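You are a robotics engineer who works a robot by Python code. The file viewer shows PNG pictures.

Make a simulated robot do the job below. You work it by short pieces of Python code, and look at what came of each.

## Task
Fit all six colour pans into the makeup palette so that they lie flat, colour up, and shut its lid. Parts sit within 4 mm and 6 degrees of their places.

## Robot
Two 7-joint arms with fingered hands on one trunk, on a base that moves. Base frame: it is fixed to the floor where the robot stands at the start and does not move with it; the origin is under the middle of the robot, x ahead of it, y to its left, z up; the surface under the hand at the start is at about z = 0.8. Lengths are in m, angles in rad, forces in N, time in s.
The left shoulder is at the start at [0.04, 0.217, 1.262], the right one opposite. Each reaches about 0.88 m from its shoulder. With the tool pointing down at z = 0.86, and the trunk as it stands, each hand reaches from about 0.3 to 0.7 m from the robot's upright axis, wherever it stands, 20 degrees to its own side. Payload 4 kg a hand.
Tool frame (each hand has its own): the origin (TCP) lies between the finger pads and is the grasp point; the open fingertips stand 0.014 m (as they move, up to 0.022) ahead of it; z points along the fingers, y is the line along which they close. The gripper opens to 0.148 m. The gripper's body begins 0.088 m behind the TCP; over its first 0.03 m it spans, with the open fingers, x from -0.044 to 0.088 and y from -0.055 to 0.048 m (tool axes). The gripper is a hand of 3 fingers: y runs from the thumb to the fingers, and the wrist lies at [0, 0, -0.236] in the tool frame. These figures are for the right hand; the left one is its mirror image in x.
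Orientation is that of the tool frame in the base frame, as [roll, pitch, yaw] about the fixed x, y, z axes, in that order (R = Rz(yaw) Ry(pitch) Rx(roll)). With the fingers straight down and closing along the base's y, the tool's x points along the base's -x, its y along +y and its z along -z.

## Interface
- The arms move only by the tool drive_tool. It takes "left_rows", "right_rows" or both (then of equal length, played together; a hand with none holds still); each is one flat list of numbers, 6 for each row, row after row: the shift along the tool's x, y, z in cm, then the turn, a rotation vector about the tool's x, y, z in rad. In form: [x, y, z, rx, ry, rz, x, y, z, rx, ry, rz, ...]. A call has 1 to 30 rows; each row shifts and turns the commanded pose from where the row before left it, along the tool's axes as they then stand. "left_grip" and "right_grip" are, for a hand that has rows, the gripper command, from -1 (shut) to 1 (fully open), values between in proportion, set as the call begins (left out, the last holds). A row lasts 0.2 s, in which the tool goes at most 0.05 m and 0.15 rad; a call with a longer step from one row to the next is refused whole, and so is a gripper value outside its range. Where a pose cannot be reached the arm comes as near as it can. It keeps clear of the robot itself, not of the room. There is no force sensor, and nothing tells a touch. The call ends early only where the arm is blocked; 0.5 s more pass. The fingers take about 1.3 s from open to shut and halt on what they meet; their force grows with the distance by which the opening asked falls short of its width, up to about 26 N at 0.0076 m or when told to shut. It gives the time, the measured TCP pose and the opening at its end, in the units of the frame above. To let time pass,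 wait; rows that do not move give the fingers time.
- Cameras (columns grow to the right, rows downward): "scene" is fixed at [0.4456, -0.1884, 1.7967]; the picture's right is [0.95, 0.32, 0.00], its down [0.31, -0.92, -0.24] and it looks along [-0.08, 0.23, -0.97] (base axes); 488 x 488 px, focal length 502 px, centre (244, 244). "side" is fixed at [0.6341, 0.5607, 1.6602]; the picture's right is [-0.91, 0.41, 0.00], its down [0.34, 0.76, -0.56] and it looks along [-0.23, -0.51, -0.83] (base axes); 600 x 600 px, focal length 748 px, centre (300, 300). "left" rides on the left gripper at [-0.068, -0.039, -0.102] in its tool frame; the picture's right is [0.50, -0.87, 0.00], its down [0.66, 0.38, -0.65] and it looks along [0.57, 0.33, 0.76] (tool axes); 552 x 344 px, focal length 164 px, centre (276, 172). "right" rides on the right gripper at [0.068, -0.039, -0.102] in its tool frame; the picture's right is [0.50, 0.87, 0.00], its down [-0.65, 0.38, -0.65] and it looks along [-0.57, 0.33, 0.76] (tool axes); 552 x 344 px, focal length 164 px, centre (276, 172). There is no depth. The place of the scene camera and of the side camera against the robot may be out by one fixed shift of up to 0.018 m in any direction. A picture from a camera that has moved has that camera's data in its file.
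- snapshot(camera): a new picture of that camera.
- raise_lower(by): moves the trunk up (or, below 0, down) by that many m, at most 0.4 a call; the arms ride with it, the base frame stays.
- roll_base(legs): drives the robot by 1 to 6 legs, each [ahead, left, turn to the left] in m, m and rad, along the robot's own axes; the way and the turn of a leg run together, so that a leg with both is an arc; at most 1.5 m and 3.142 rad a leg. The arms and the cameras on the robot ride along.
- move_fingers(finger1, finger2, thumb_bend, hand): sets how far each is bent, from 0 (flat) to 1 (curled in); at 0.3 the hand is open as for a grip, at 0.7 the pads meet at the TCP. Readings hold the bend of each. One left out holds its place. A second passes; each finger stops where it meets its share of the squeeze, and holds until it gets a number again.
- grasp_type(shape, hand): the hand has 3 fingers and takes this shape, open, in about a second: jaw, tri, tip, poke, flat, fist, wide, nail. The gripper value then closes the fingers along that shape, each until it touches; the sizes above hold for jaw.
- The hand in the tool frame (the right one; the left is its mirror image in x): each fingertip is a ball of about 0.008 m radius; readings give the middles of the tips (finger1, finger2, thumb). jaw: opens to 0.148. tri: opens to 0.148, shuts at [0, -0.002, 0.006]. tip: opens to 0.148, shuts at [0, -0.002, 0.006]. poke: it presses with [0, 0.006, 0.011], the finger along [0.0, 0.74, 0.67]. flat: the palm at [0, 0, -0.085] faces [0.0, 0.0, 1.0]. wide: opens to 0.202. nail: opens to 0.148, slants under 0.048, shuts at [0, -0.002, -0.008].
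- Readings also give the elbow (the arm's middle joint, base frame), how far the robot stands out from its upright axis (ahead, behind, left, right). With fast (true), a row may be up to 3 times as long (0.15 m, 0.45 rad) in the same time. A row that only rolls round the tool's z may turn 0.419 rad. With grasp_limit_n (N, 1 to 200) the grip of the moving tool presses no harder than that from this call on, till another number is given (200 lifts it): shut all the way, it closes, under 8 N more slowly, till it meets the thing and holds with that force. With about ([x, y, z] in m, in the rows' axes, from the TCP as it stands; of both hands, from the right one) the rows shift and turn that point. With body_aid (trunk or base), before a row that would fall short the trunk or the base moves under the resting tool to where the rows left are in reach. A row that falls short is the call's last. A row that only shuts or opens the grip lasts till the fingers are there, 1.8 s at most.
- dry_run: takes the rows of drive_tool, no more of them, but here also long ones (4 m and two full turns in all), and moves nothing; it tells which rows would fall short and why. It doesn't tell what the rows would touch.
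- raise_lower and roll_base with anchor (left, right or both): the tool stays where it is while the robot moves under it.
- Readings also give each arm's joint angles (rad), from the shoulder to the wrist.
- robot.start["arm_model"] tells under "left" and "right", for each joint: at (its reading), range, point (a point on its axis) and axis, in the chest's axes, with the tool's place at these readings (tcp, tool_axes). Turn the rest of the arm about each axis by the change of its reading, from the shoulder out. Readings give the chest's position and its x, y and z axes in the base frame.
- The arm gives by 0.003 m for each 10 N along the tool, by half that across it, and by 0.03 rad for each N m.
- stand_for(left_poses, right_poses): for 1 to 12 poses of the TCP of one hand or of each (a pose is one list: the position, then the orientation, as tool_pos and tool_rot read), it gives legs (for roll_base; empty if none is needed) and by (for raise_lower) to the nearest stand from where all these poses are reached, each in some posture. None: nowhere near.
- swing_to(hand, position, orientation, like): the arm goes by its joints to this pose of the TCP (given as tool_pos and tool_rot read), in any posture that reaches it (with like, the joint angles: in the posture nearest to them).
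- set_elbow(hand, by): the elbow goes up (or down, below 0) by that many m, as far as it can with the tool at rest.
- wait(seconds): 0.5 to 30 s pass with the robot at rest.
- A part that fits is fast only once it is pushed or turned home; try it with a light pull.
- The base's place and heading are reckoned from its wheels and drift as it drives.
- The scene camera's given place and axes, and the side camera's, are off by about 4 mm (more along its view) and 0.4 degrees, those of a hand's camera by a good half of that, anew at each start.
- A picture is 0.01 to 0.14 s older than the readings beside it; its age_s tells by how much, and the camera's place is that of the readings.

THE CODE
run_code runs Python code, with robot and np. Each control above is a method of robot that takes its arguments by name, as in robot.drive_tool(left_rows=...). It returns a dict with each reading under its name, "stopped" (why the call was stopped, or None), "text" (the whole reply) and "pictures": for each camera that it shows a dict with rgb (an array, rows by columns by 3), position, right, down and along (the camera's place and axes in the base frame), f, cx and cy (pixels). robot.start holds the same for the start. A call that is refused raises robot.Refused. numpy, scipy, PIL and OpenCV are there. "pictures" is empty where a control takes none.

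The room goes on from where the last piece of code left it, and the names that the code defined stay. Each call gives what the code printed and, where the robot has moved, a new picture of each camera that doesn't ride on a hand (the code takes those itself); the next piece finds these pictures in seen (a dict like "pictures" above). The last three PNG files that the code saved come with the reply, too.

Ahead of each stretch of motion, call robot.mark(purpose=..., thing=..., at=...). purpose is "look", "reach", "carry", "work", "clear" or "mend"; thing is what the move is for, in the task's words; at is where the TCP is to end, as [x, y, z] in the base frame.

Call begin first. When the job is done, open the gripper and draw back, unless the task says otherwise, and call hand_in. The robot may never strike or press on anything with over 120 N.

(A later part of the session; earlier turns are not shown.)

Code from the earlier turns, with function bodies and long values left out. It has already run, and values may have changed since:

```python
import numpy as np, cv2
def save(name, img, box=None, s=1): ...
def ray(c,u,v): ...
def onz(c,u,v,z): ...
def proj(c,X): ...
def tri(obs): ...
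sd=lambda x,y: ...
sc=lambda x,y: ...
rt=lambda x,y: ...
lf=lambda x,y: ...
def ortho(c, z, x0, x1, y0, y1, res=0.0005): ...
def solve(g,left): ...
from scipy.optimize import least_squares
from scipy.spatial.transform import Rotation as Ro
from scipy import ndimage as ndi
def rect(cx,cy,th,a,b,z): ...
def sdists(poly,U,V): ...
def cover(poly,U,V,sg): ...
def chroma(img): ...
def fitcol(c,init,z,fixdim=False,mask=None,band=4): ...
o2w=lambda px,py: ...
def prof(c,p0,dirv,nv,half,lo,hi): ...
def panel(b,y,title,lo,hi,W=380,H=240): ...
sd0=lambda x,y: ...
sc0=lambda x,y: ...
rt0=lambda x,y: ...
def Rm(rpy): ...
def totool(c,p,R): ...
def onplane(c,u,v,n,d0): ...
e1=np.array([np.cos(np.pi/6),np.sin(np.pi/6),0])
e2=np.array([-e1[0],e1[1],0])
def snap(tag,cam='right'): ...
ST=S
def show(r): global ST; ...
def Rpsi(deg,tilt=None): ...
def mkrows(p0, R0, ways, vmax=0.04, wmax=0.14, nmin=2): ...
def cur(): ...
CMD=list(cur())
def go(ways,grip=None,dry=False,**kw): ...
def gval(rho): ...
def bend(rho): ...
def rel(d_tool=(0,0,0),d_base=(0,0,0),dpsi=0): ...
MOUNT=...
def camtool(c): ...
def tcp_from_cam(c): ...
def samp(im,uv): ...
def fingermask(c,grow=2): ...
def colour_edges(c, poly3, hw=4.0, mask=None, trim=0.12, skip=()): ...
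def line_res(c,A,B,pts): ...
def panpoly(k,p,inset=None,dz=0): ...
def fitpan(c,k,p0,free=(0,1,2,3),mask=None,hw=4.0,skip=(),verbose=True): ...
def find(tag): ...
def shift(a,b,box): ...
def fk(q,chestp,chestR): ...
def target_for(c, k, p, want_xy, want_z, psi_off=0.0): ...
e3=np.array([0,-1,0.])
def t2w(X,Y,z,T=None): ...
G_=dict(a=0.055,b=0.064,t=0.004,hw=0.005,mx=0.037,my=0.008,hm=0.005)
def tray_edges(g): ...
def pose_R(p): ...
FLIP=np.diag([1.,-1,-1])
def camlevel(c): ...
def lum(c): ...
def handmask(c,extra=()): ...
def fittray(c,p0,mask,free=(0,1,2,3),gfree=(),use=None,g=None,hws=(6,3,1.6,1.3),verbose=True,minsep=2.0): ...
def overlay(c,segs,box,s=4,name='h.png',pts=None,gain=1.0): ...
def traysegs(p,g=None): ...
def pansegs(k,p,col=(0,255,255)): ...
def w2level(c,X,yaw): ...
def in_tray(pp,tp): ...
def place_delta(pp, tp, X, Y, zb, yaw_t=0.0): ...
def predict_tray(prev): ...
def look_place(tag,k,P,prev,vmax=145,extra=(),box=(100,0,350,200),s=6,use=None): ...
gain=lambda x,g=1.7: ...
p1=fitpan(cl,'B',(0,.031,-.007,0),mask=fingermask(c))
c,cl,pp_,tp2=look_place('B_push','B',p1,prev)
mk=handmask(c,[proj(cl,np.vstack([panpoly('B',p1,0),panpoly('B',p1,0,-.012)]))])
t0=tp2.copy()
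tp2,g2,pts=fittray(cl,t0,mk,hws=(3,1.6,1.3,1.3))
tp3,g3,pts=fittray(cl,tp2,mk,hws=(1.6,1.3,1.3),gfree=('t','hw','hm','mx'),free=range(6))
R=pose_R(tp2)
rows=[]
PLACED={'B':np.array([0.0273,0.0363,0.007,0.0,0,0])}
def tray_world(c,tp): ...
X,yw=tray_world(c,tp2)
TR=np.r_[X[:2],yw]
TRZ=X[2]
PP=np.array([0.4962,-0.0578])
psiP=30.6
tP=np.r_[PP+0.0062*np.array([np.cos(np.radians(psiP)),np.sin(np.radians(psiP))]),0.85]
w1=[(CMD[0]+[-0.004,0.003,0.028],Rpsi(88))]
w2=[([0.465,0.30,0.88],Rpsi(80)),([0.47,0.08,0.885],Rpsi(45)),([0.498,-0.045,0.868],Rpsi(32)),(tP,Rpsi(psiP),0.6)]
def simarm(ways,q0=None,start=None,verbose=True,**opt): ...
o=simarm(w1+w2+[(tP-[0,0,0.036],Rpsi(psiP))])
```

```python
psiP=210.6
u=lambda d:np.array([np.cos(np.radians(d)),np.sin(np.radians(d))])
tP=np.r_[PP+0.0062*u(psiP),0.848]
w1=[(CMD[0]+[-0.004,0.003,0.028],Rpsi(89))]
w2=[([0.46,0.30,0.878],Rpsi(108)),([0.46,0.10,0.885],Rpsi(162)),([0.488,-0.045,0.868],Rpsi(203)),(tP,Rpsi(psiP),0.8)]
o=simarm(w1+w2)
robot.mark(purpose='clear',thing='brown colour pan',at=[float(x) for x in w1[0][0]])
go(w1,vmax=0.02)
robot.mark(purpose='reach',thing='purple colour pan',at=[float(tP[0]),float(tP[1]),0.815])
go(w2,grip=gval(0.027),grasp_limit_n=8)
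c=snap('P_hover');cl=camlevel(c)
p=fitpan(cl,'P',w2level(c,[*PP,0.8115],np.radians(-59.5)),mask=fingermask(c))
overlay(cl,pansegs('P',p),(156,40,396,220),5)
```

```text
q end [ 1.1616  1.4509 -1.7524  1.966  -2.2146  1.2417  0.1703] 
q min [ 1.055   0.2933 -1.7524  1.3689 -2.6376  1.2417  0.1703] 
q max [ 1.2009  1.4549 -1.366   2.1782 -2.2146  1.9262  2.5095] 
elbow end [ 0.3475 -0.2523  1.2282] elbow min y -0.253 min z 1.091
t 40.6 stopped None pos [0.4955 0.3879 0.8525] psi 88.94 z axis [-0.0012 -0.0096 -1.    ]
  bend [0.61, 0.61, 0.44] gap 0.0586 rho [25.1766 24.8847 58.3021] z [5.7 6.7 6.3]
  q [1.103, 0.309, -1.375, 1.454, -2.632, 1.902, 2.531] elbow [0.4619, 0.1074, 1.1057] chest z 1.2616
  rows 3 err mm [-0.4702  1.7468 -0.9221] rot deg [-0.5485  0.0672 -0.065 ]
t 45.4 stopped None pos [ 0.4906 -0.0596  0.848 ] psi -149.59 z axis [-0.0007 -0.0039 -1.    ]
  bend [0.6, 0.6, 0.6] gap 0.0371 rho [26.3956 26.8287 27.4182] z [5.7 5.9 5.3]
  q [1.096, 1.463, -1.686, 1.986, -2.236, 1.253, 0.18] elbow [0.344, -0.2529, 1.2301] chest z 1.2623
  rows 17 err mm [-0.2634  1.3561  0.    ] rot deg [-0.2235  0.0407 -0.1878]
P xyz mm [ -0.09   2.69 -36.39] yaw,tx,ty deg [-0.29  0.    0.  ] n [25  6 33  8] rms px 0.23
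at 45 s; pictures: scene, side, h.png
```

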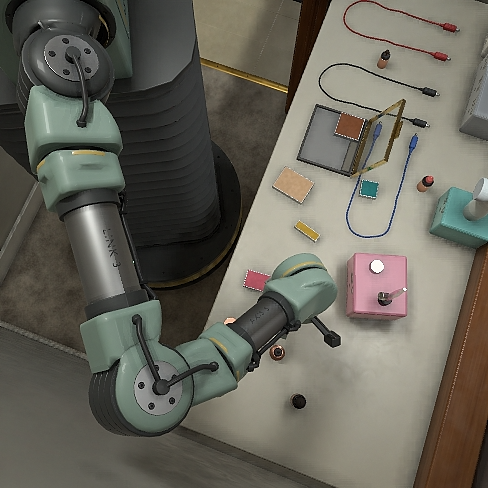

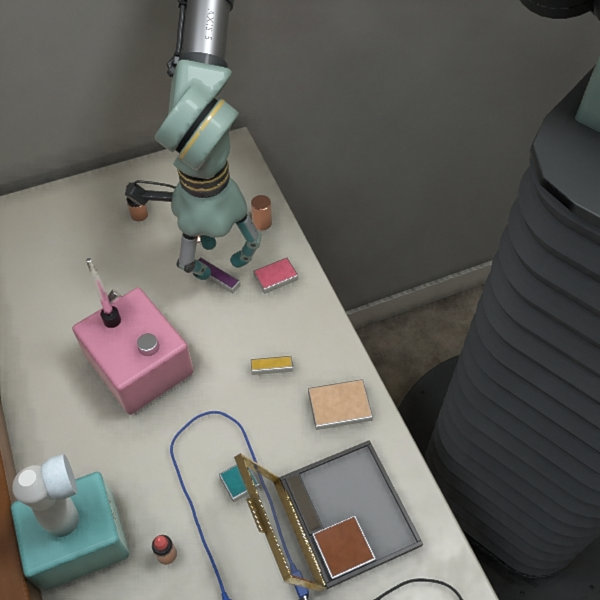

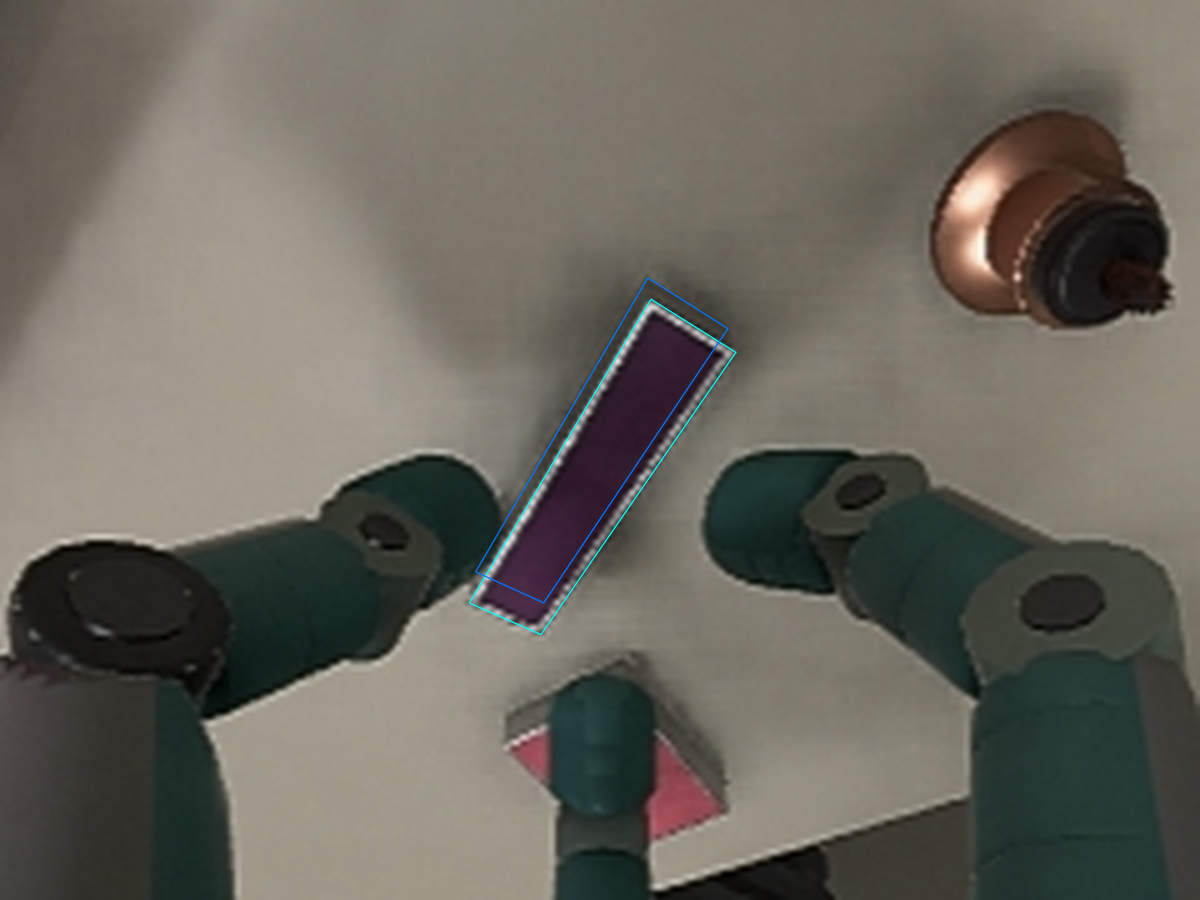

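```python
def to_grip(p,want,yaw0=0.0):
    # p: pan pose in the level frame; want: where it should be in that frame. Hand comes out upright.
    Rw=CMD[1]@FLIP;X=CMD[0]+Rw@p[:3]
    dy=(np.degrees(p[3])-yaw0+45)%90-45
    Rn=Ro.from_rotvec([0,0,np.radians(dy)]).as_matrix()@CMD[1]
    return X-Rn@FLIP@np.array(want),Rn
tp_,tR=to_grip(p,(0,0.0047,-0.0037));print(tp_)
go([(tp_+[0,0,0.016],tR),(tp_,tR,0.6)],vmax=0.016,grasp_limit_n=4)
c=snap('P_pre');cl=camlevel(c)
p=fitpan(cl,'P',(0,0.0047,-0.0037,0),mask=fingermask(c))
overlay(cl,pansegs('P',p),(186,70,366,210),7)
```

```text
[ 0.4891 -0.0619  0.8153]
t 46.7 stopped None pos [ 0.4879 -0.0609  0.814 ] psi -149.59 z axis [-0.0007 -0.0039 -1.    ]
  bend [0.6, 0.6, 0.6] gap 0.0371 rho [26.3956 26.8287 27.4182] z [5.7 5.9 5.3]
  q [1.084, 1.412, -1.775, 1.925, -2.243, 1.138, 0.243] elbow [0.3558, -0.2443, 1.2183] chest z 1.2631
  rows 4 err mm [-1.1771  0.9754 -1.3062] rot deg [-0.2234  0.0413  0.0977]
P xyz mm [ 0.85  4.55 -2.37] yaw,tx,ty deg [-0.14  0.    0.  ] n [38  7 22 10] rms px 0.15
at 47 s; pictures: scene, side, h.png
```

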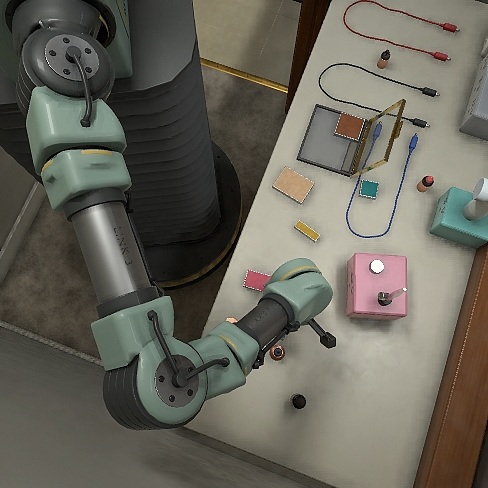

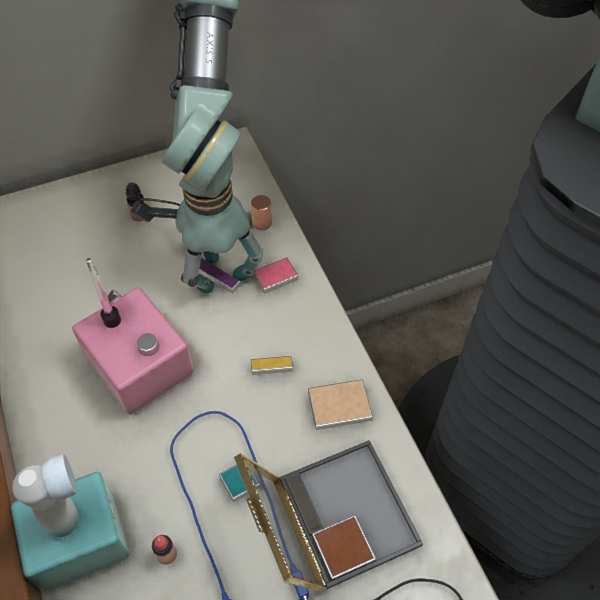

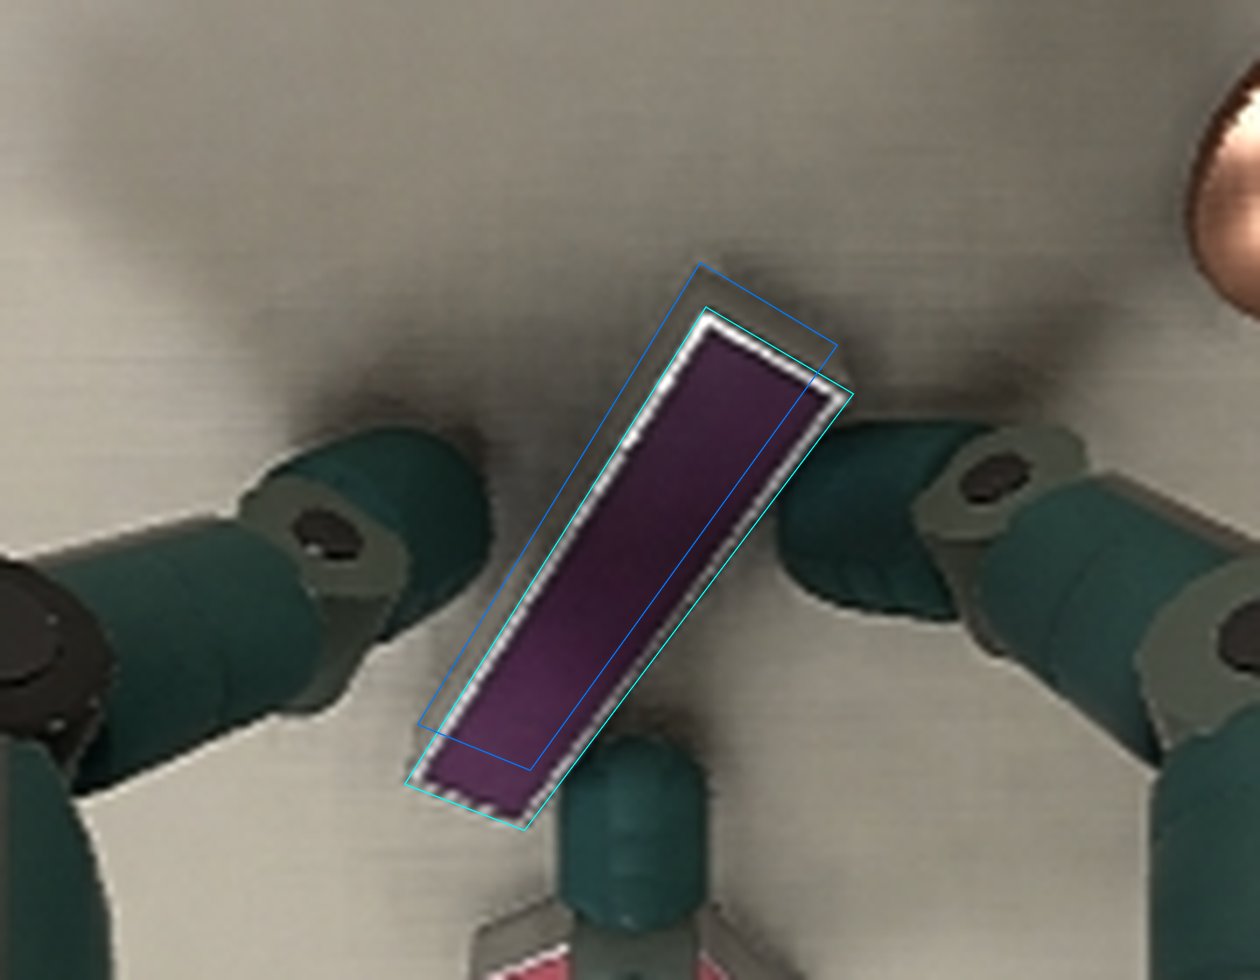

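```python
go([rel(d_base=(0,0,0.0012))],nmin=1)
def setgrip(v,n=1,**kw):
    r=robot.drive_tool(right_rows=[0.0]*(6*n),right_grip=float(v),**kw);show(r);return r
r=setgrip(gval(0.014));print(r['right_fingertips'])
c=snap('P_grip');cl=camlevel(c)
p=fitpan(cl,'P',(0,0.0047,-0.0035,0),mask=fingermask(c));fitpan(cl,'P',p,mask=fingermask(c),free=(0,1,2,3,5))
overlay(cl,pansegs('P',p),(186,70,366,210),7)
```

```text
t 47.6 stopped None pos [ 0.4893 -0.0615  0.8162] psi -149.59 z axis [-0.0007 -0.0039 -1.    ]
  bend [0.6, 0.6, 0.6] gap 0.0383 rho [26.3956 26.992  27.4182] z [5.7 5.8 5.3]
  q [1.087, 1.414, -1.772, 1.925, -2.239, 1.143, 0.237] elbow [0.3558, -0.2443, 1.2183] chest z 1.2631
  rows 2 err mm [ 0.2229  0.3754 -0.3062] rot deg [-0.2234  0.0413  0.0977]
t 48.8 stopped None pos [ 0.4892 -0.0616  0.8161] psi -149.59 z axis [-0.0007 -0.0039 -1.    ]
  bend [0.67, 0.67, 0.65] gap 0.0204 rho [15.7385 15.4797 19.301 ] z [3.5 3.9 6.2]
  q [1.087, 1.414, -1.772, 1.925, -2.239, 1.143, 0.237] elbow [0.3558, -0.2443, 1.2183] chest z 1.2631
[[0.0119, 0.0103, 0.0035], [-0.0119, 0.0099, 0.0039], [-0.0002, -0.0193, 0.0062]]
P xyz mm [ 0.4   3.71 -2.87] yaw,tx,ty deg [-0.12  0.    0.  ] n [22  7  4  9] rms px 0.17
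P xyz mm [ 0.46  3.75 -2.75] yaw,tx,ty deg [-0.09  0.   -0.1 ] n [22  7  4  9] rms px 0.17
at 49 s; pictures: scene, side, h.png
```

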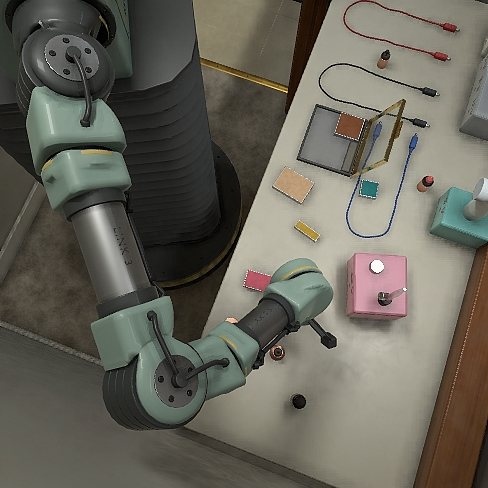

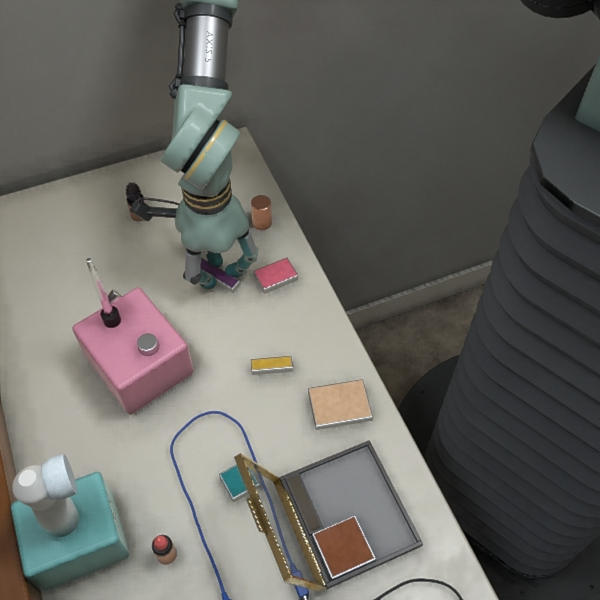

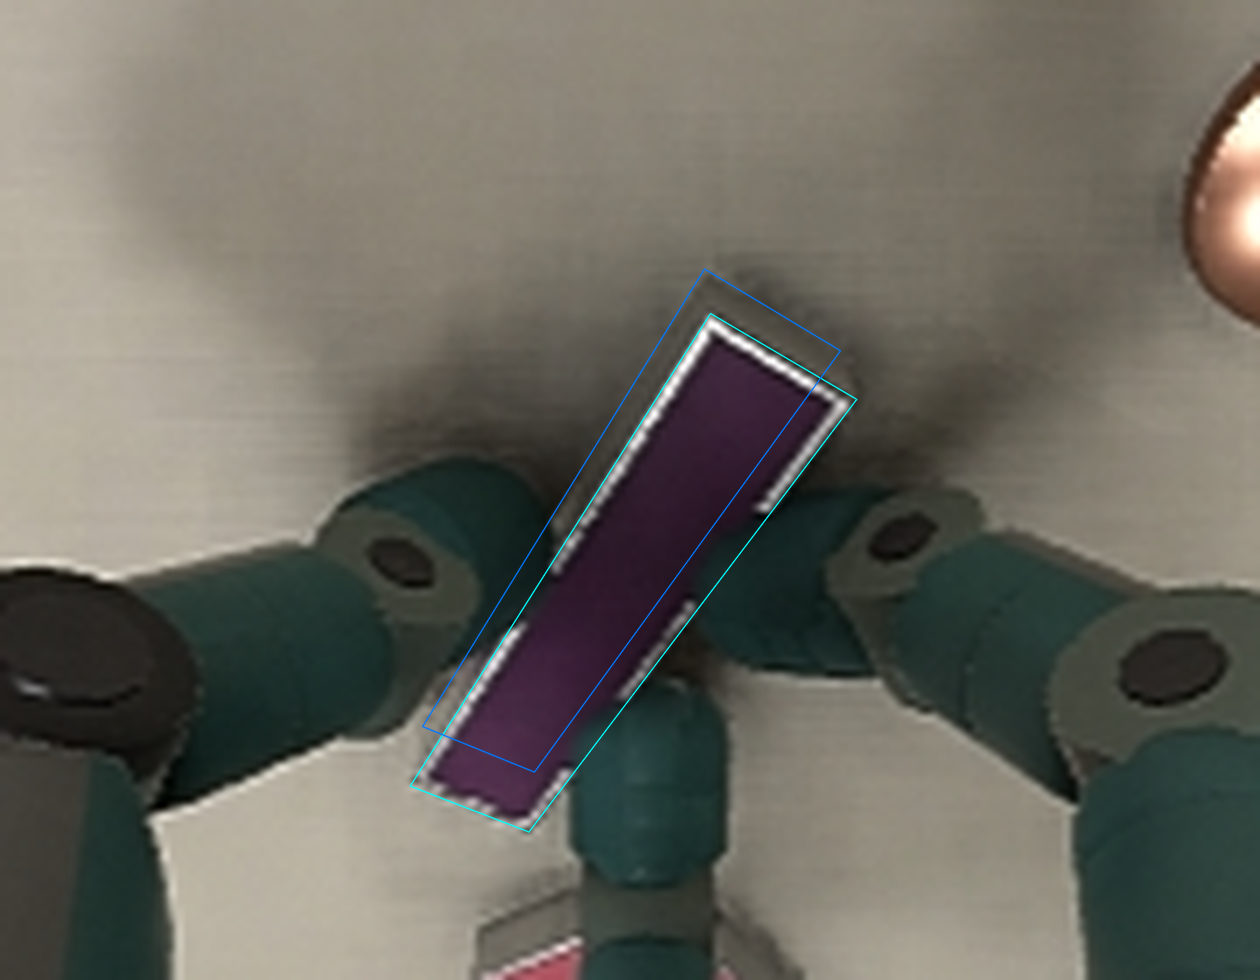

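```python
r=setgrip(gval(0.0192),n=2);print(r['right_fingertips'])
c=snap('P_grip2');cl=camlevel(c)
p=fitpan(cl,'P',p,mask=fingermask(c));fitpan(cl,'P',p,mask=fingermask(c),free=(0,1,2,3,5))
overlay(cl,pansegs('P',p),(186,70,366,210),7)
```

```text
t 49.4 stopped None pos [ 0.4892 -0.0615  0.8163] psi -149.59 z axis [-0.0007 -0.0039 -1.    ]
  bend [0.66, 0.66, 0.64] gap 0.0217 rho [15.8937 16.682  20.701 ] z [4.3 5.2 6.9]
  q [1.087, 1.414, -1.772, 1.925, -2.239, 1.143, 0.237] elbow [0.3558, -0.2443, 1.2183] chest z 1.2631
[[0.0131, 0.009, 0.0043], [-0.0135, 0.0098, 0.0052], [0.0002, -0.0207, 0.0069]]
P xyz mm [ 0.51  3.91 -3.2 ] yaw,tx,ty deg [0.63 0.   0.  ] n [26  7  6  9] rms px 0.32
P xyz mm [ 0.12  3.67 -4.  ] yaw,tx,ty deg [0.45 0.   0.73] n [26  7  6  9] rms px 0.32
at 49 s; pictures: scene, side, h.png
```

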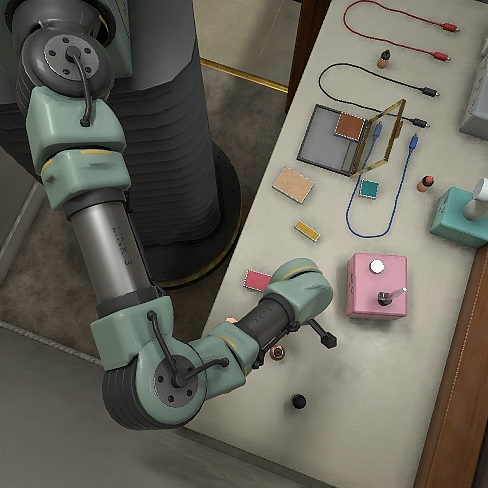

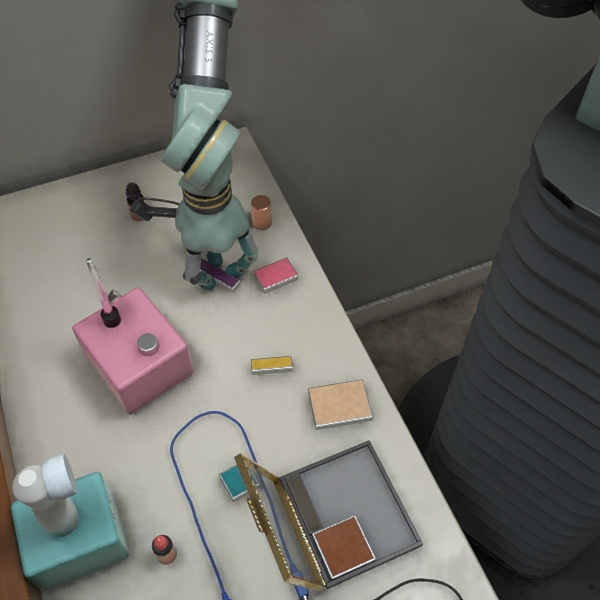

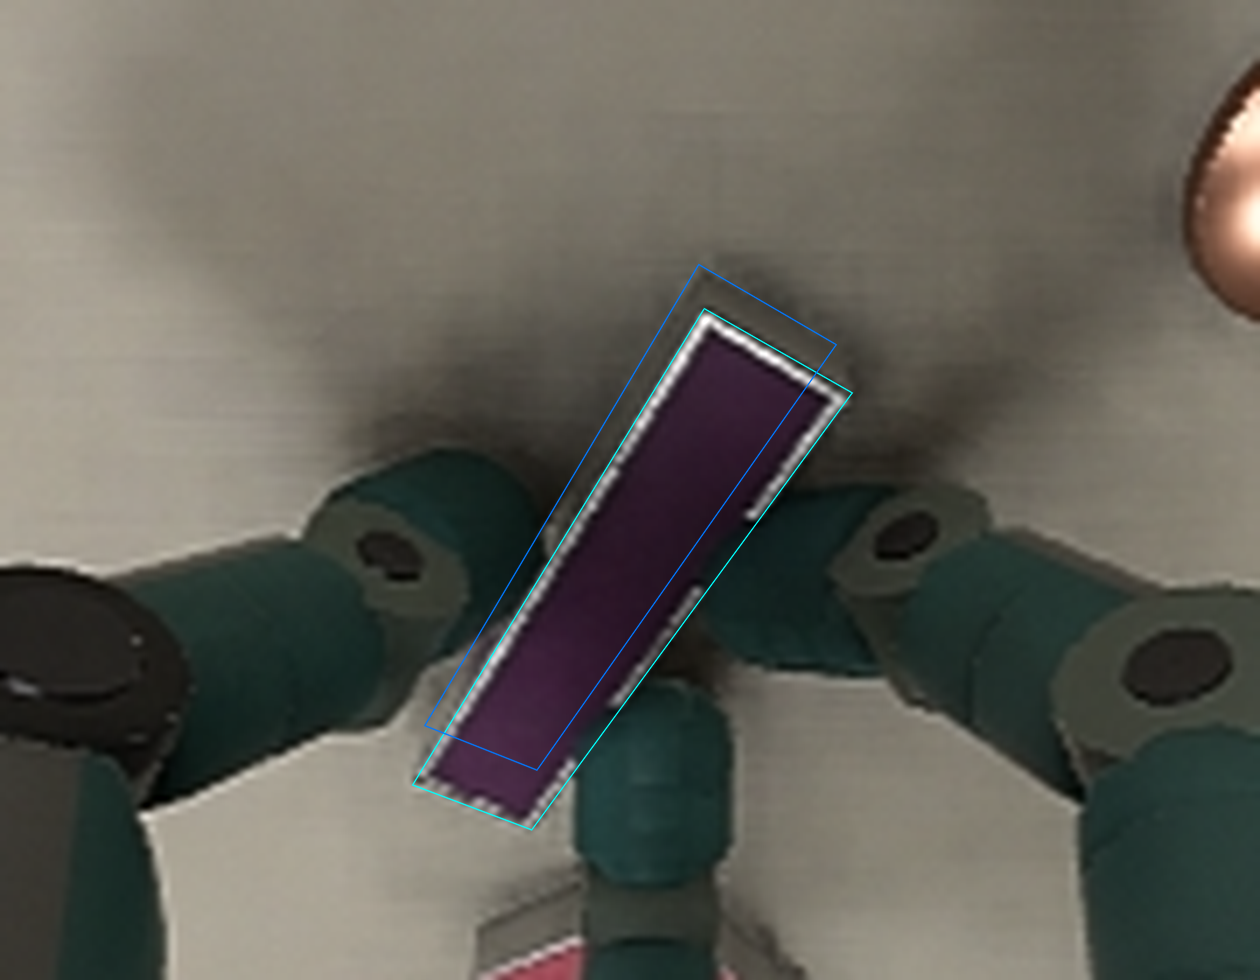

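```python
robot.mark(purpose='carry',thing='purple colour pan',at=[0.471,0.269,0.825])
go([(CMD[0]+[0,0,0.016],CMD[1])],vmax=0.008)
print(ST['right_fingertips'])
c=snap('P_lift');cl=camlevel(c)
p=fitpan(cl,'P',p,mask=fingermask(c));fitpan(cl,'P',p,mask=fingermask(c),free=(0,1,2,3,5))
overlay(cl,pansegs('P',p),(186,70,366,210),7)
```

```text
t 50.6 stopped None pos [ 0.4878 -0.0591  0.832 ] psi -149.59 z axis [-0.0007 -0.0039 -1.    ]
  bend [0.66, 0.66, 0.64] gap 0.0228 rho [15.8937 16.4149 20.1122] z [4.3 4.2 6.1]
  q [1.112, 1.436, -1.756, 1.957, -2.239, 1.189, 0.216] elbow [0.3521, -0.2488, 1.2281] chest z 1.2631
  rows 4 err mm [-1.2771  2.7754 -0.5062] rot deg [-0.2234  0.0413  0.0977]
[[0.0131, 0.009, 0.0043], [-0.0127, 0.0104, 0.0042], [-0.0007, -0.0201, 0.0061]]
P xyz mm [ 1.    4.17 -1.87] yaw,tx,ty deg [0.4 0.  0. ] n [25  7  5 10] rms px 0.11
P xyz mm [ 0.83  4.07 -2.21] yaw,tx,ty deg [0.32 0.   0.3 ] n [25  7  5 10] rms px 0.11
at 51 s; pictures: scene, side, h.png
```

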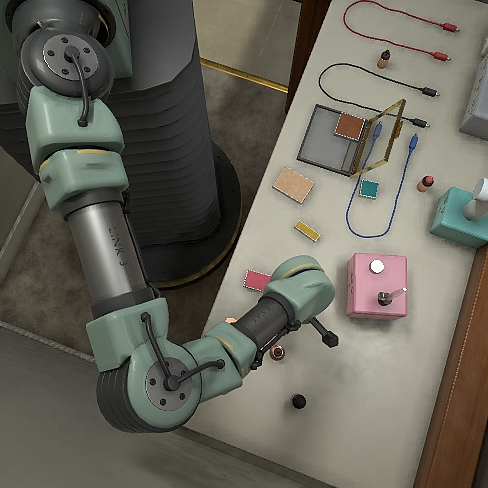

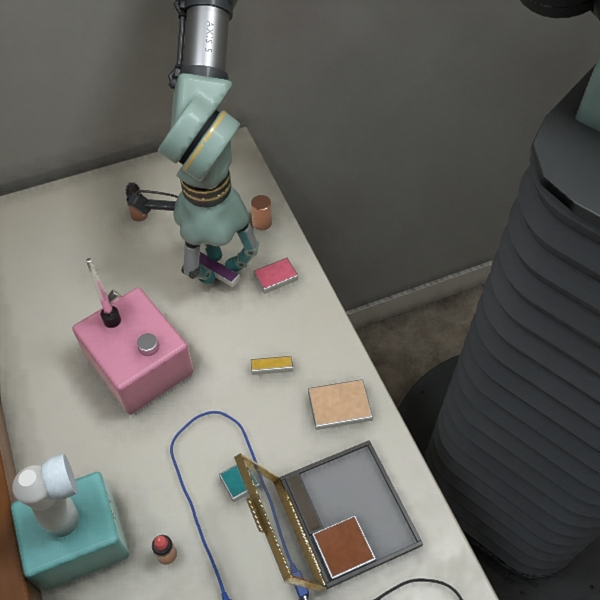

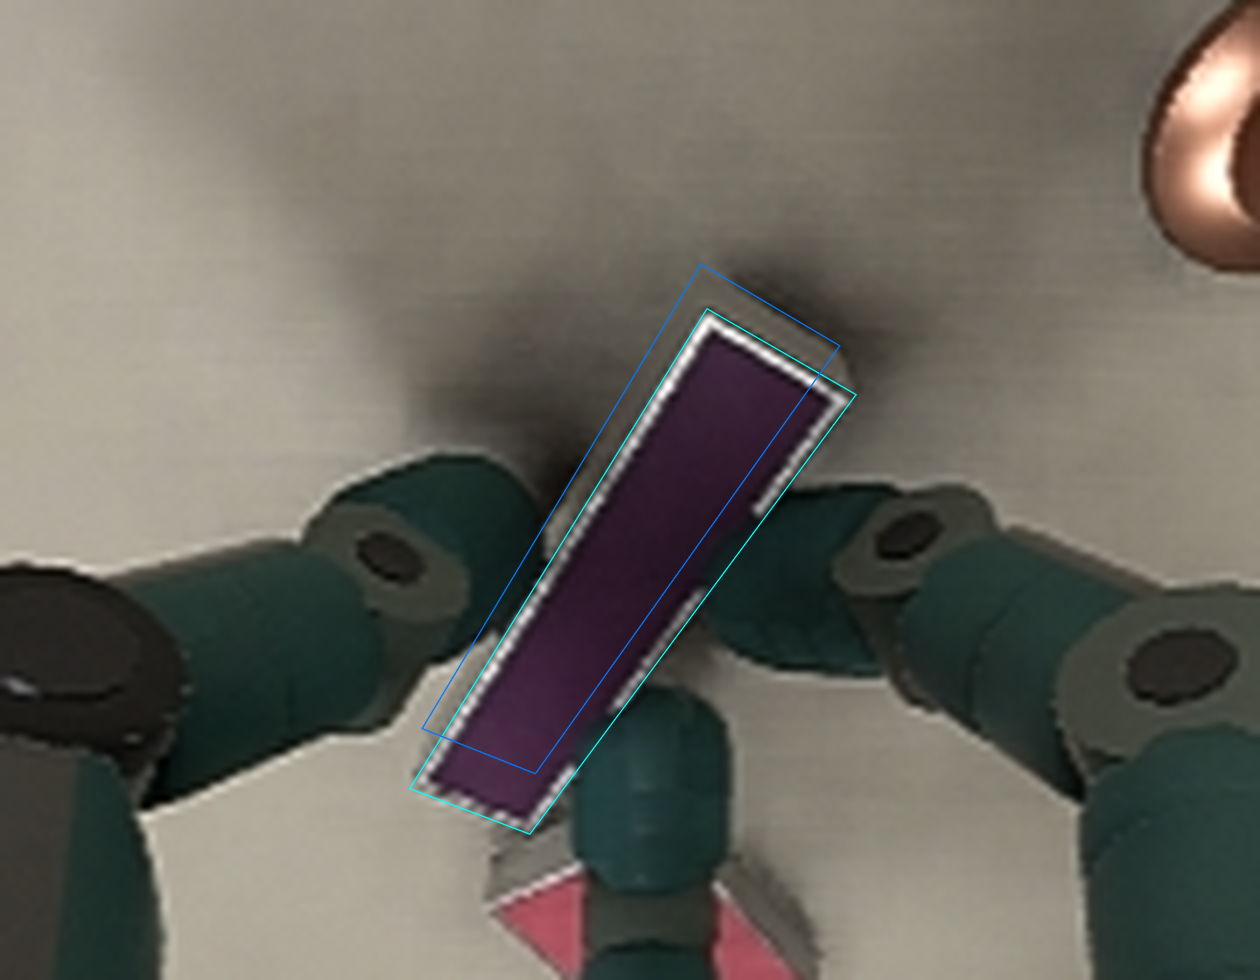

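```python
PH=np.r_[0.0005,0.004,-0.0032,0.006,0,0]
psiT=90+np.degrees(TR[2])
w=[([0.486,-0.045,0.865],Rpsi(200)),([0.465,0.10,0.875],Rpsi(145)),([0.466,0.255,0.862],Rpsi(98)),(t2w(-0.002,-0.048,0.842),Rpsi(psiT),0.8)]
simarm(w)
go(w);print(ST['right_fingertips'])
def placed_in(tp,k):
    q=PLACED[k];R=pose_R(tp);return np.r_[tp[:3]+R@q[:3],tp[3]+q[3],0,0]
def look(tag,k,P,t0=None,vmax=175,box=(60,0,420,240),s=4,use=None,hws=(5,3,1.6,1.3),c=None,fitplaced=True,free=(0,1,3)):
    c=snap(tag) if c is None else c;cl=camlevel(c);fm=fingermask(c);polys=[];pp_=None
    if k:
        pp_=fitpan(cl,k,P,mask=fm,free=free);polys.append(proj(cl,np.vstack([panpoly(k,pp_,0),panpoly(k,pp_,0,-.012)])))
    if t0 is None: t0=w2level(c,[TR[0],TR[1],TRZ],TR[2])
    t0=np.r_[t0[:4],0,0]
    pl=[proj(cl,np.vstack([panpoly(kk,placed_in(t0,kk),0),panpoly(kk,placed_in(t0,kk),0,-.012)])) for kk in PLACED]
    mk=handmask(c,polys+pl);mk[vmax:]=True
    tp,g,pts=fittray(cl,t0,mk,hws=hws,use=use)
    segs=traysegs(tp,g)
    if k:
        d,yaw=in_tray(pp_,tp);print('=> held %s X %.2f Y %.2f bottom %.2f yaw %.2f'%(k,d[0]*1e3,d[1]*1e3,d[2]*1e3-11.5,yaw));segs+=pansegs(k,pp_)
    hm=handmask(c,polys)
    for kk in PLACED:
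        q=placed_in(tp,kk);segs+=pansegs(kk,q,(0,255,0))[:4]
        if fitplaced:
            try:
                q2=fitpan(cl,kk,q,mask=hm,free=(0,1,3),verbose=False,hw=3);d,yaw=in_tray(q2,tp)
                print('   placed %s X %.2f Y %.2f yaw %.2f'%(kk,d[0]*1e3,d[1]*1e3,yaw))
            except Exception as e: print('   placed',kk,'not fitted')
    overlay(cl,segs,box,s,pts=pts[:,1:3],gain=1.3)
    return c,cl,pp_,tp
c,cl,pp_,tp2=look('P_over','P',PH)
```

```text
q end [ 1.0264  0.6126 -1.4132  1.8235 -2.6216  1.8457  2.6377] 
q min [ 1.0264  0.6126 -1.7539  1.8235 -2.6216  1.1928  0.2073] 
q max [ 1.1698  1.4426 -1.4132  2.1488 -2.2267  1.8516  2.6377] 
elbow end [ 0.4603 -0.0071  1.1042] elbow min y -0.252 min z 1.104
t 55.6 stopped None pos [0.4692 0.2718 0.8405] psi 89.22 z axis [ 0.001  -0.0036 -1.    ]
  bend [0.66, 0.66, 0.64] gap 0.0224 rho [16.3221 16.4149 20.1122] z [5.6 4.2 6.1]
  q [1.025, 0.62, -1.412, 1.847, -2.632, 1.854, 2.646] elbow [0.4579, -0.0072, 1.1042] chest z 1.2638
  rows 17 err mm [ 0.0102  0.9109 -1.5   ] rot deg [-0.2066 -0.0543  0.0925]
[[0.0129, 0.01, 0.0056], [-0.0127, 0.0104, 0.0042], [-0.0007, -0.0201, 0.0061]]
P xyz mm [ 0.18  3.54 -3.2 ] yaw,tx,ty deg [0.52 0.   0.  ] n [23  7  4  9] rms px 0.21
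Traceback (most recent call last):
  File "code46", line 31, in <module>
    c,cl,pp_,tp2=look('P_over','P',PH)
                 ~~~~^^^^^^^^^^^^^^^^^
  File "code46", line 17, in look
    tp,g,pts=fittray(cl,t0,mk,hws=hws,use=use)
             ~~~~~~~^^^^^^^^^^^^^^^^^^^^^^^^^^
  File "code31", line 47, in fittray
    pts=np.array(pts);idx=pts[:,0].astype(int)
                          ~~~^^^^^
IndexError: too many indices for array: array is 1-dimensional, but 2 were indexed
at 56 s; pictures: scene, side
```

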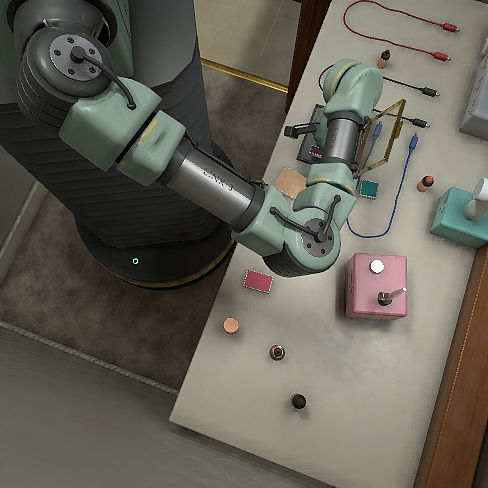

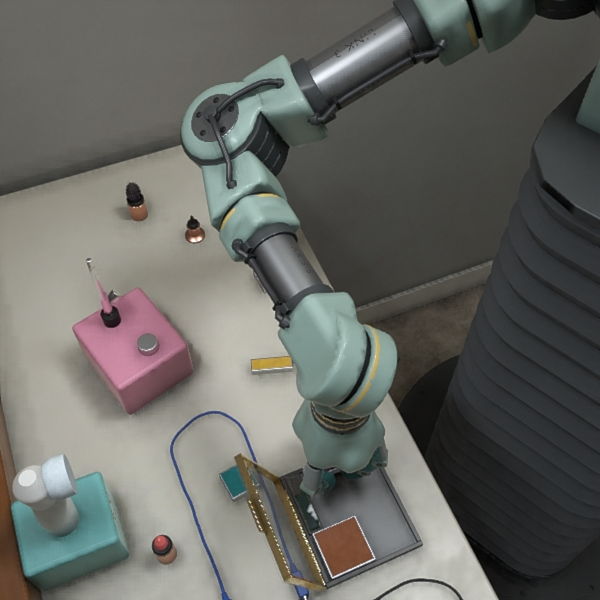

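```python
c=find('P_over');cl=camlevel(c)
t0=np.r_[w2level(c,[TR[0],TR[1],TRZ],TR[2]),0,0];print(t0)
overlay(cl,traysegs(t0)+pansegs('P',PH),(140,20,500,260),4,gain=1.3)
```

```text
[-0.0027 -0.0467 -0.0307  3.1395  0.      0.    ]
at 56 s; pictures: h.png
```

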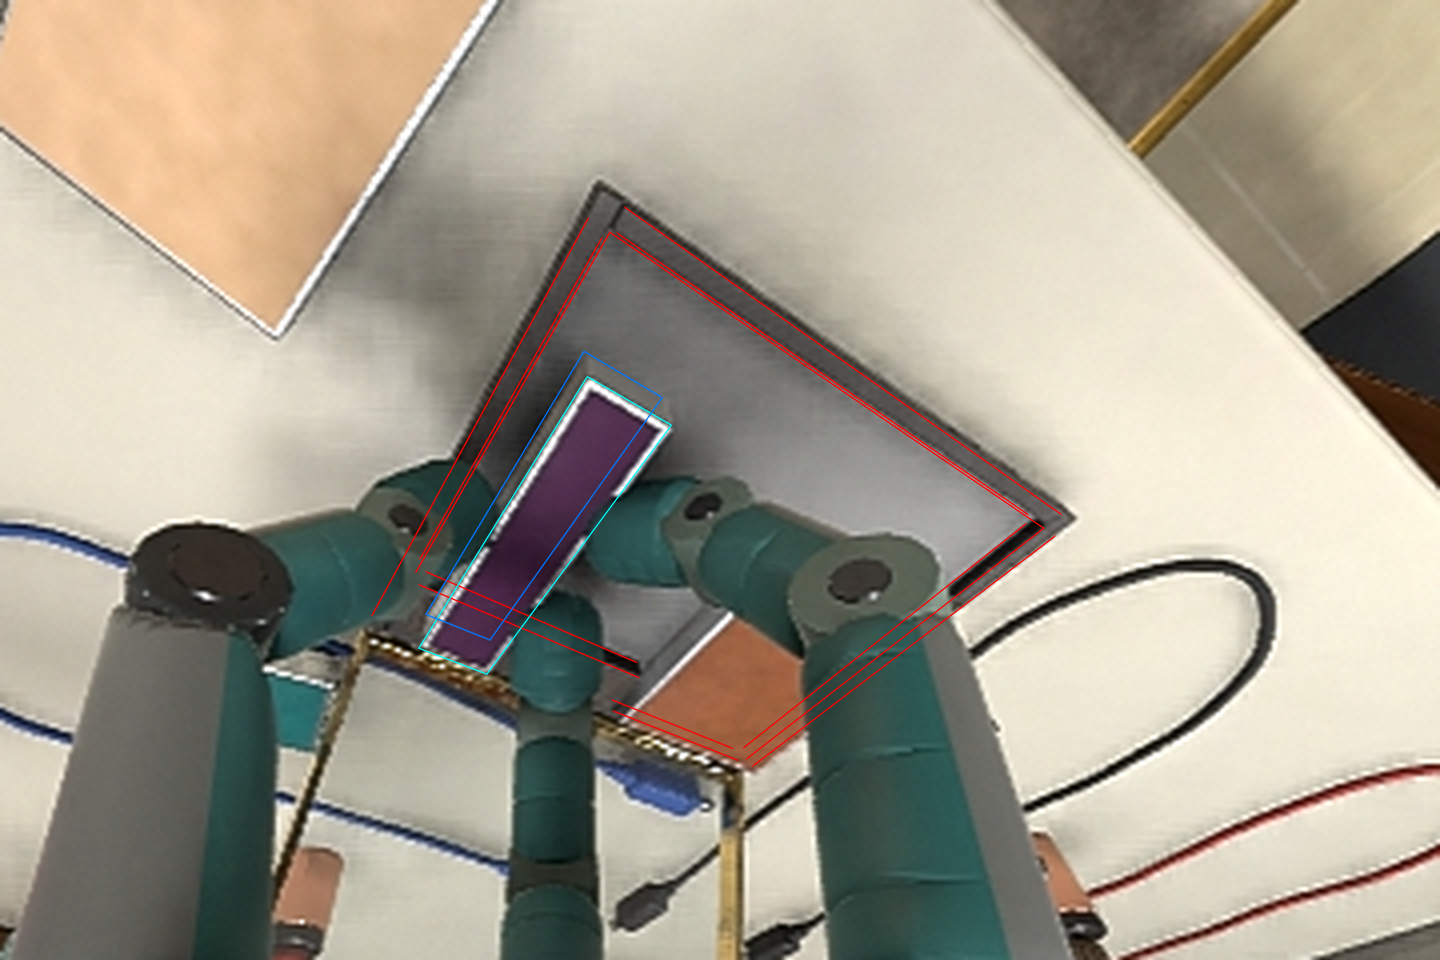

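```python
G_.update(H=0.0092,be=0.0003)
_old_edges=tray_edges
def tray_edges(g):
    a,b,t,H,be=[g[k] for k in('a','b','t','H','be')]
    return _old_edges(g)+[((-a,-b-t,-H),(a,-b-t,-H),(0,-1,0),+1,'Rf',0),((-a,b+t,-H),(a,b+t,-H),(0,1,0),+1,'Lf',0),((-a-t,-b,-H),(-a-t,b,-H),(-1,0,0),+1,'Nf',0),
       ((-a+.002,-b+be,0),(g['mx']-.003,-b+be,0),(0,-1,0),-1,'Re',0),((-a+.002,b-be,0),(a-.002,b-be,0),(0,1,0),-1,'Le',0),((-a+be,-b+.002,0),(-a+be,b-.002,0),(-1,0,0),-1,'Ne',0)]
import inspect
_RH=[8,21,37,55,67,82];_MID=np.array([(41,-41),(49,-43),(58,-46),(63,-49),(67,-49),(66,-48)]);_DIS=np.array([(25,-10),(37,-12),(51,-13),(60,-16),(69,-15),(77,-16)])
def finger_balls(tips):
    out=[]
    for tip,e in zip(tips,(e1,e2,e3)):
        rho=tip@e*1000
        J=[(32,-88)]+[(np.interp(rho,_RH,T[:,0]),np.interp(rho,_RH,T[:,1])) for T in(_MID,_DIS)]
        P=[e*j[0]/1000+np.array([0,0,j[1]/1000]) for j in J]+[np.array(tip)]
        for i,(r0,r1) in enumerate([(.0125,.0135),(.0135,.012),(.012,.0105)]):
            for s in np.linspace(0,1,9): out.append(np.r_[P[i]*(1-s)+P[i+1]*s,r0*(1-s)+r1*s])
    return np.array(out)
_V,_U=np.mgrid[0:344,0:552]+0.5
_D=MOUNT['along']+((_U-276)/164)[...,None]*MOUNT['right']+((_V-172)/164)[...,None]*MOUNT['down'];_D/=np.linalg.norm(_D,axis=-1,keepdims=True)
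def modelmask(c,shrink=0.0):
    m=np.zeros((344,552),bool)
    for b in finger_balls(c['tips']):
        v=b[:3]-MOUNT['position'];L=np.linalg.norm(v);m|=(_D@(v/L))>np.sqrt(1-((b[3]-shrink)/L)**2)
    m[265:]=True
    return m
def handmask(c,extra=()):
    m=modelmask(c)
    for poly in extra:
        t=np.zeros(m.shape,np.uint8);cv2.fillConvexPoly(t,cv2.convexHull(np.round(poly).astype(np.int32)),1);m|=ndi.binary_dilation(t>0,iterations=2)
    return m
def fittray(c,p0,mask,free=(0,1,2,3),gfree=(),use=None,g=None,hws=(6,3,1.6,1.3),verbose=True):
    g=dict(G_ if g is None else g);p=np.array(list(p0)+[0]*(6-len(p0)),float);free=list(free);Lm=lum(c);H,W=Lm.shape;mf=mask.astype(float)
    for hw in hws:
        R=pose_R(p);pts=[];EE=tray_edges(g)
        for j,(A,B,n,pol,name,_) in enumerate(EE):
            if use and name not in use: continue
            A,B,n=R@np.array(A)+p[:3],R@np.array(B)+p[:3],R@np.array(n,float)
            tn=((A-c['position'])@n)/abs((A-c['position'])[2])
            if name[1] in'ib' and tn<0.16: continue
            if name[1]=='o' and tn<0.0: continue
            if name[1]=='f' and tn>-0.01: continue
            if name[1]=='e' and tn>-0.02: continue
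            if hw>2 and name[1]=='i': continue
            for t in np.linspace(0.02,0.98,90):
                X=A+(B-A)*t
                if (X-c['position'])@c['along']<0.02: continue
                u=proj(c,X);e=proj(c,X+(B-A)*.01)-u;e/=np.linalg.norm(e);nv=np.array([-e[1],e[0]]);nv*=np.sign(nv@(proj(c,X+n*.001)-u))
                s=np.arange(-hw-1,hw+1.01,0.25);q=u+s[:,None]*nv
                if q.min()<2 or q[:,0].max()>W-2 or q[:,1].max()>H-2 or samp(mf,q).max()>.3: continue
                y=np.mean([samp(Lm,q+e*k) for k in(-1,0,1)],0);gr=np.zeros_like(y);gr[2:-2]=pol*(y[4:]-y[:-4])
                i=4+np.argmax(gr[4:-4])
                if gr[i]<(9 if name[1]!='i' else 6) or i in(4,len(s)-5): continue
                w=np.clip(gr[max(0,i-4):i+5]-0.3*gr[i],0,None);s0=(w*s[max(0,i-4):i+5]).sum()/w.sum()
                pts.append((j,*(u+nv*s0)))
        pts=np.array(pts);idx=pts[:,0].astype(int)
        gf=list(gfree) if hw<2 else []
        def res(x):
            q=p.copy();q[free]=x[:len(free)];gg=dict(g);gg.update(zip(gf,x[len(free):]));R=pose_R(q);E2=tray_edges(gg)
            A=np.array([e[0] for e in E2])@R.T+q[:3];B=np.array([e[1] for e in E2])@R.T+q[:3]
            return line_res(c,A[idx],B[idx],pts[:,1:3])
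        r=least_squares(res,np.r_[p[free],[g[k] for k in gf]],x_scale=np.r_[np.array([1e-3]*3+[.02]*3)[free],[1e-3]*len(gf)],loss='cauchy',f_scale=0.35 if hw<2 else 1.0)
        p[free]=r.x[:len(free)];g.update(zip(gf,r.x[len(free):]))
    if verbose:
        print('tray xyz mm',np.round(p[:3]*1000,2),'yaw,tx,ty',np.round(np.degrees(p[3:]),2),{k:round(float(g[k])*1000,2) for k in gfree})
        print('   ',{EE[j][4]:(int((idx==j).sum()),round(float(np.median(r.fun[idx==j])),2)) for j in sorted(set(idx))})
    return p,g,pts
def traysegs(p,g=None):
    R=pose_R(p);return [(R@np.array(e[0])+p[:3],R@np.array(e[1])+p[:3],(255,0,0)) for e in tray_edges(g or G_) if e[4][1] in 'oi']
c,cl,pp_,tp2=look('P_over','P',PH,c=c,vmax=260,box=(200,40,440,230),s=6,hws=(3,1.6,1.3,1.3))
mk=handmask(c,[proj(cl,np.vstack([panpoly(k,q,0),panpoly(k,q,0,-.012)])) for k,q in[('P',pp_),('B',placed_in(tp2,'B'))]])
fittray(cl,tp2,mk,gfree=('H','be'),hws=(1.6,1.3));
```

```text
P xyz mm [ 0.18  3.54 -3.2 ] yaw,tx,ty deg [0.52 0.   0.  ] n [23  7  4  9] rms px 0.21
tray xyz mm [ -1.85 -46.53 -30.1 ] yaw,tx,ty [180.22   0.     0.  ] {}
    {'Lo': (16, 0.05), 'Li': (15, -0.14), 'Lb': (13, 0.34), 'Mi': (8, 0.11), 'Mb': (12, -0.07), 'Rf': (49, 0.15), 'Nf': (90, -0.08), 'Re': (36, -0.18), 'Ne': (89, 0.09)}
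=> held P X -2.23 Y -50.06 bottom 15.40 yaw 0.30
   placed B X 25.20 Y 37.07 yaw -0.01
tray xyz mm [ -1.73 -46.33 -29.9 ] yaw,tx,ty [180.21   0.     0.  ] {'H': 7.18, 'be': 0.32}
    {'Lo': (16, 0.01), 'Li': (15, -0.16), 'Lb': (13, 0.32), 'Mi': (8, 0.14), 'Mb': (12, -0.05), 'Rf': (48, 0.02), 'Nf': (90, 0.01), 'Re': (36, -0.01), 'Ne': (89, 0.0)}
at 56 s; pictures: h.png
```

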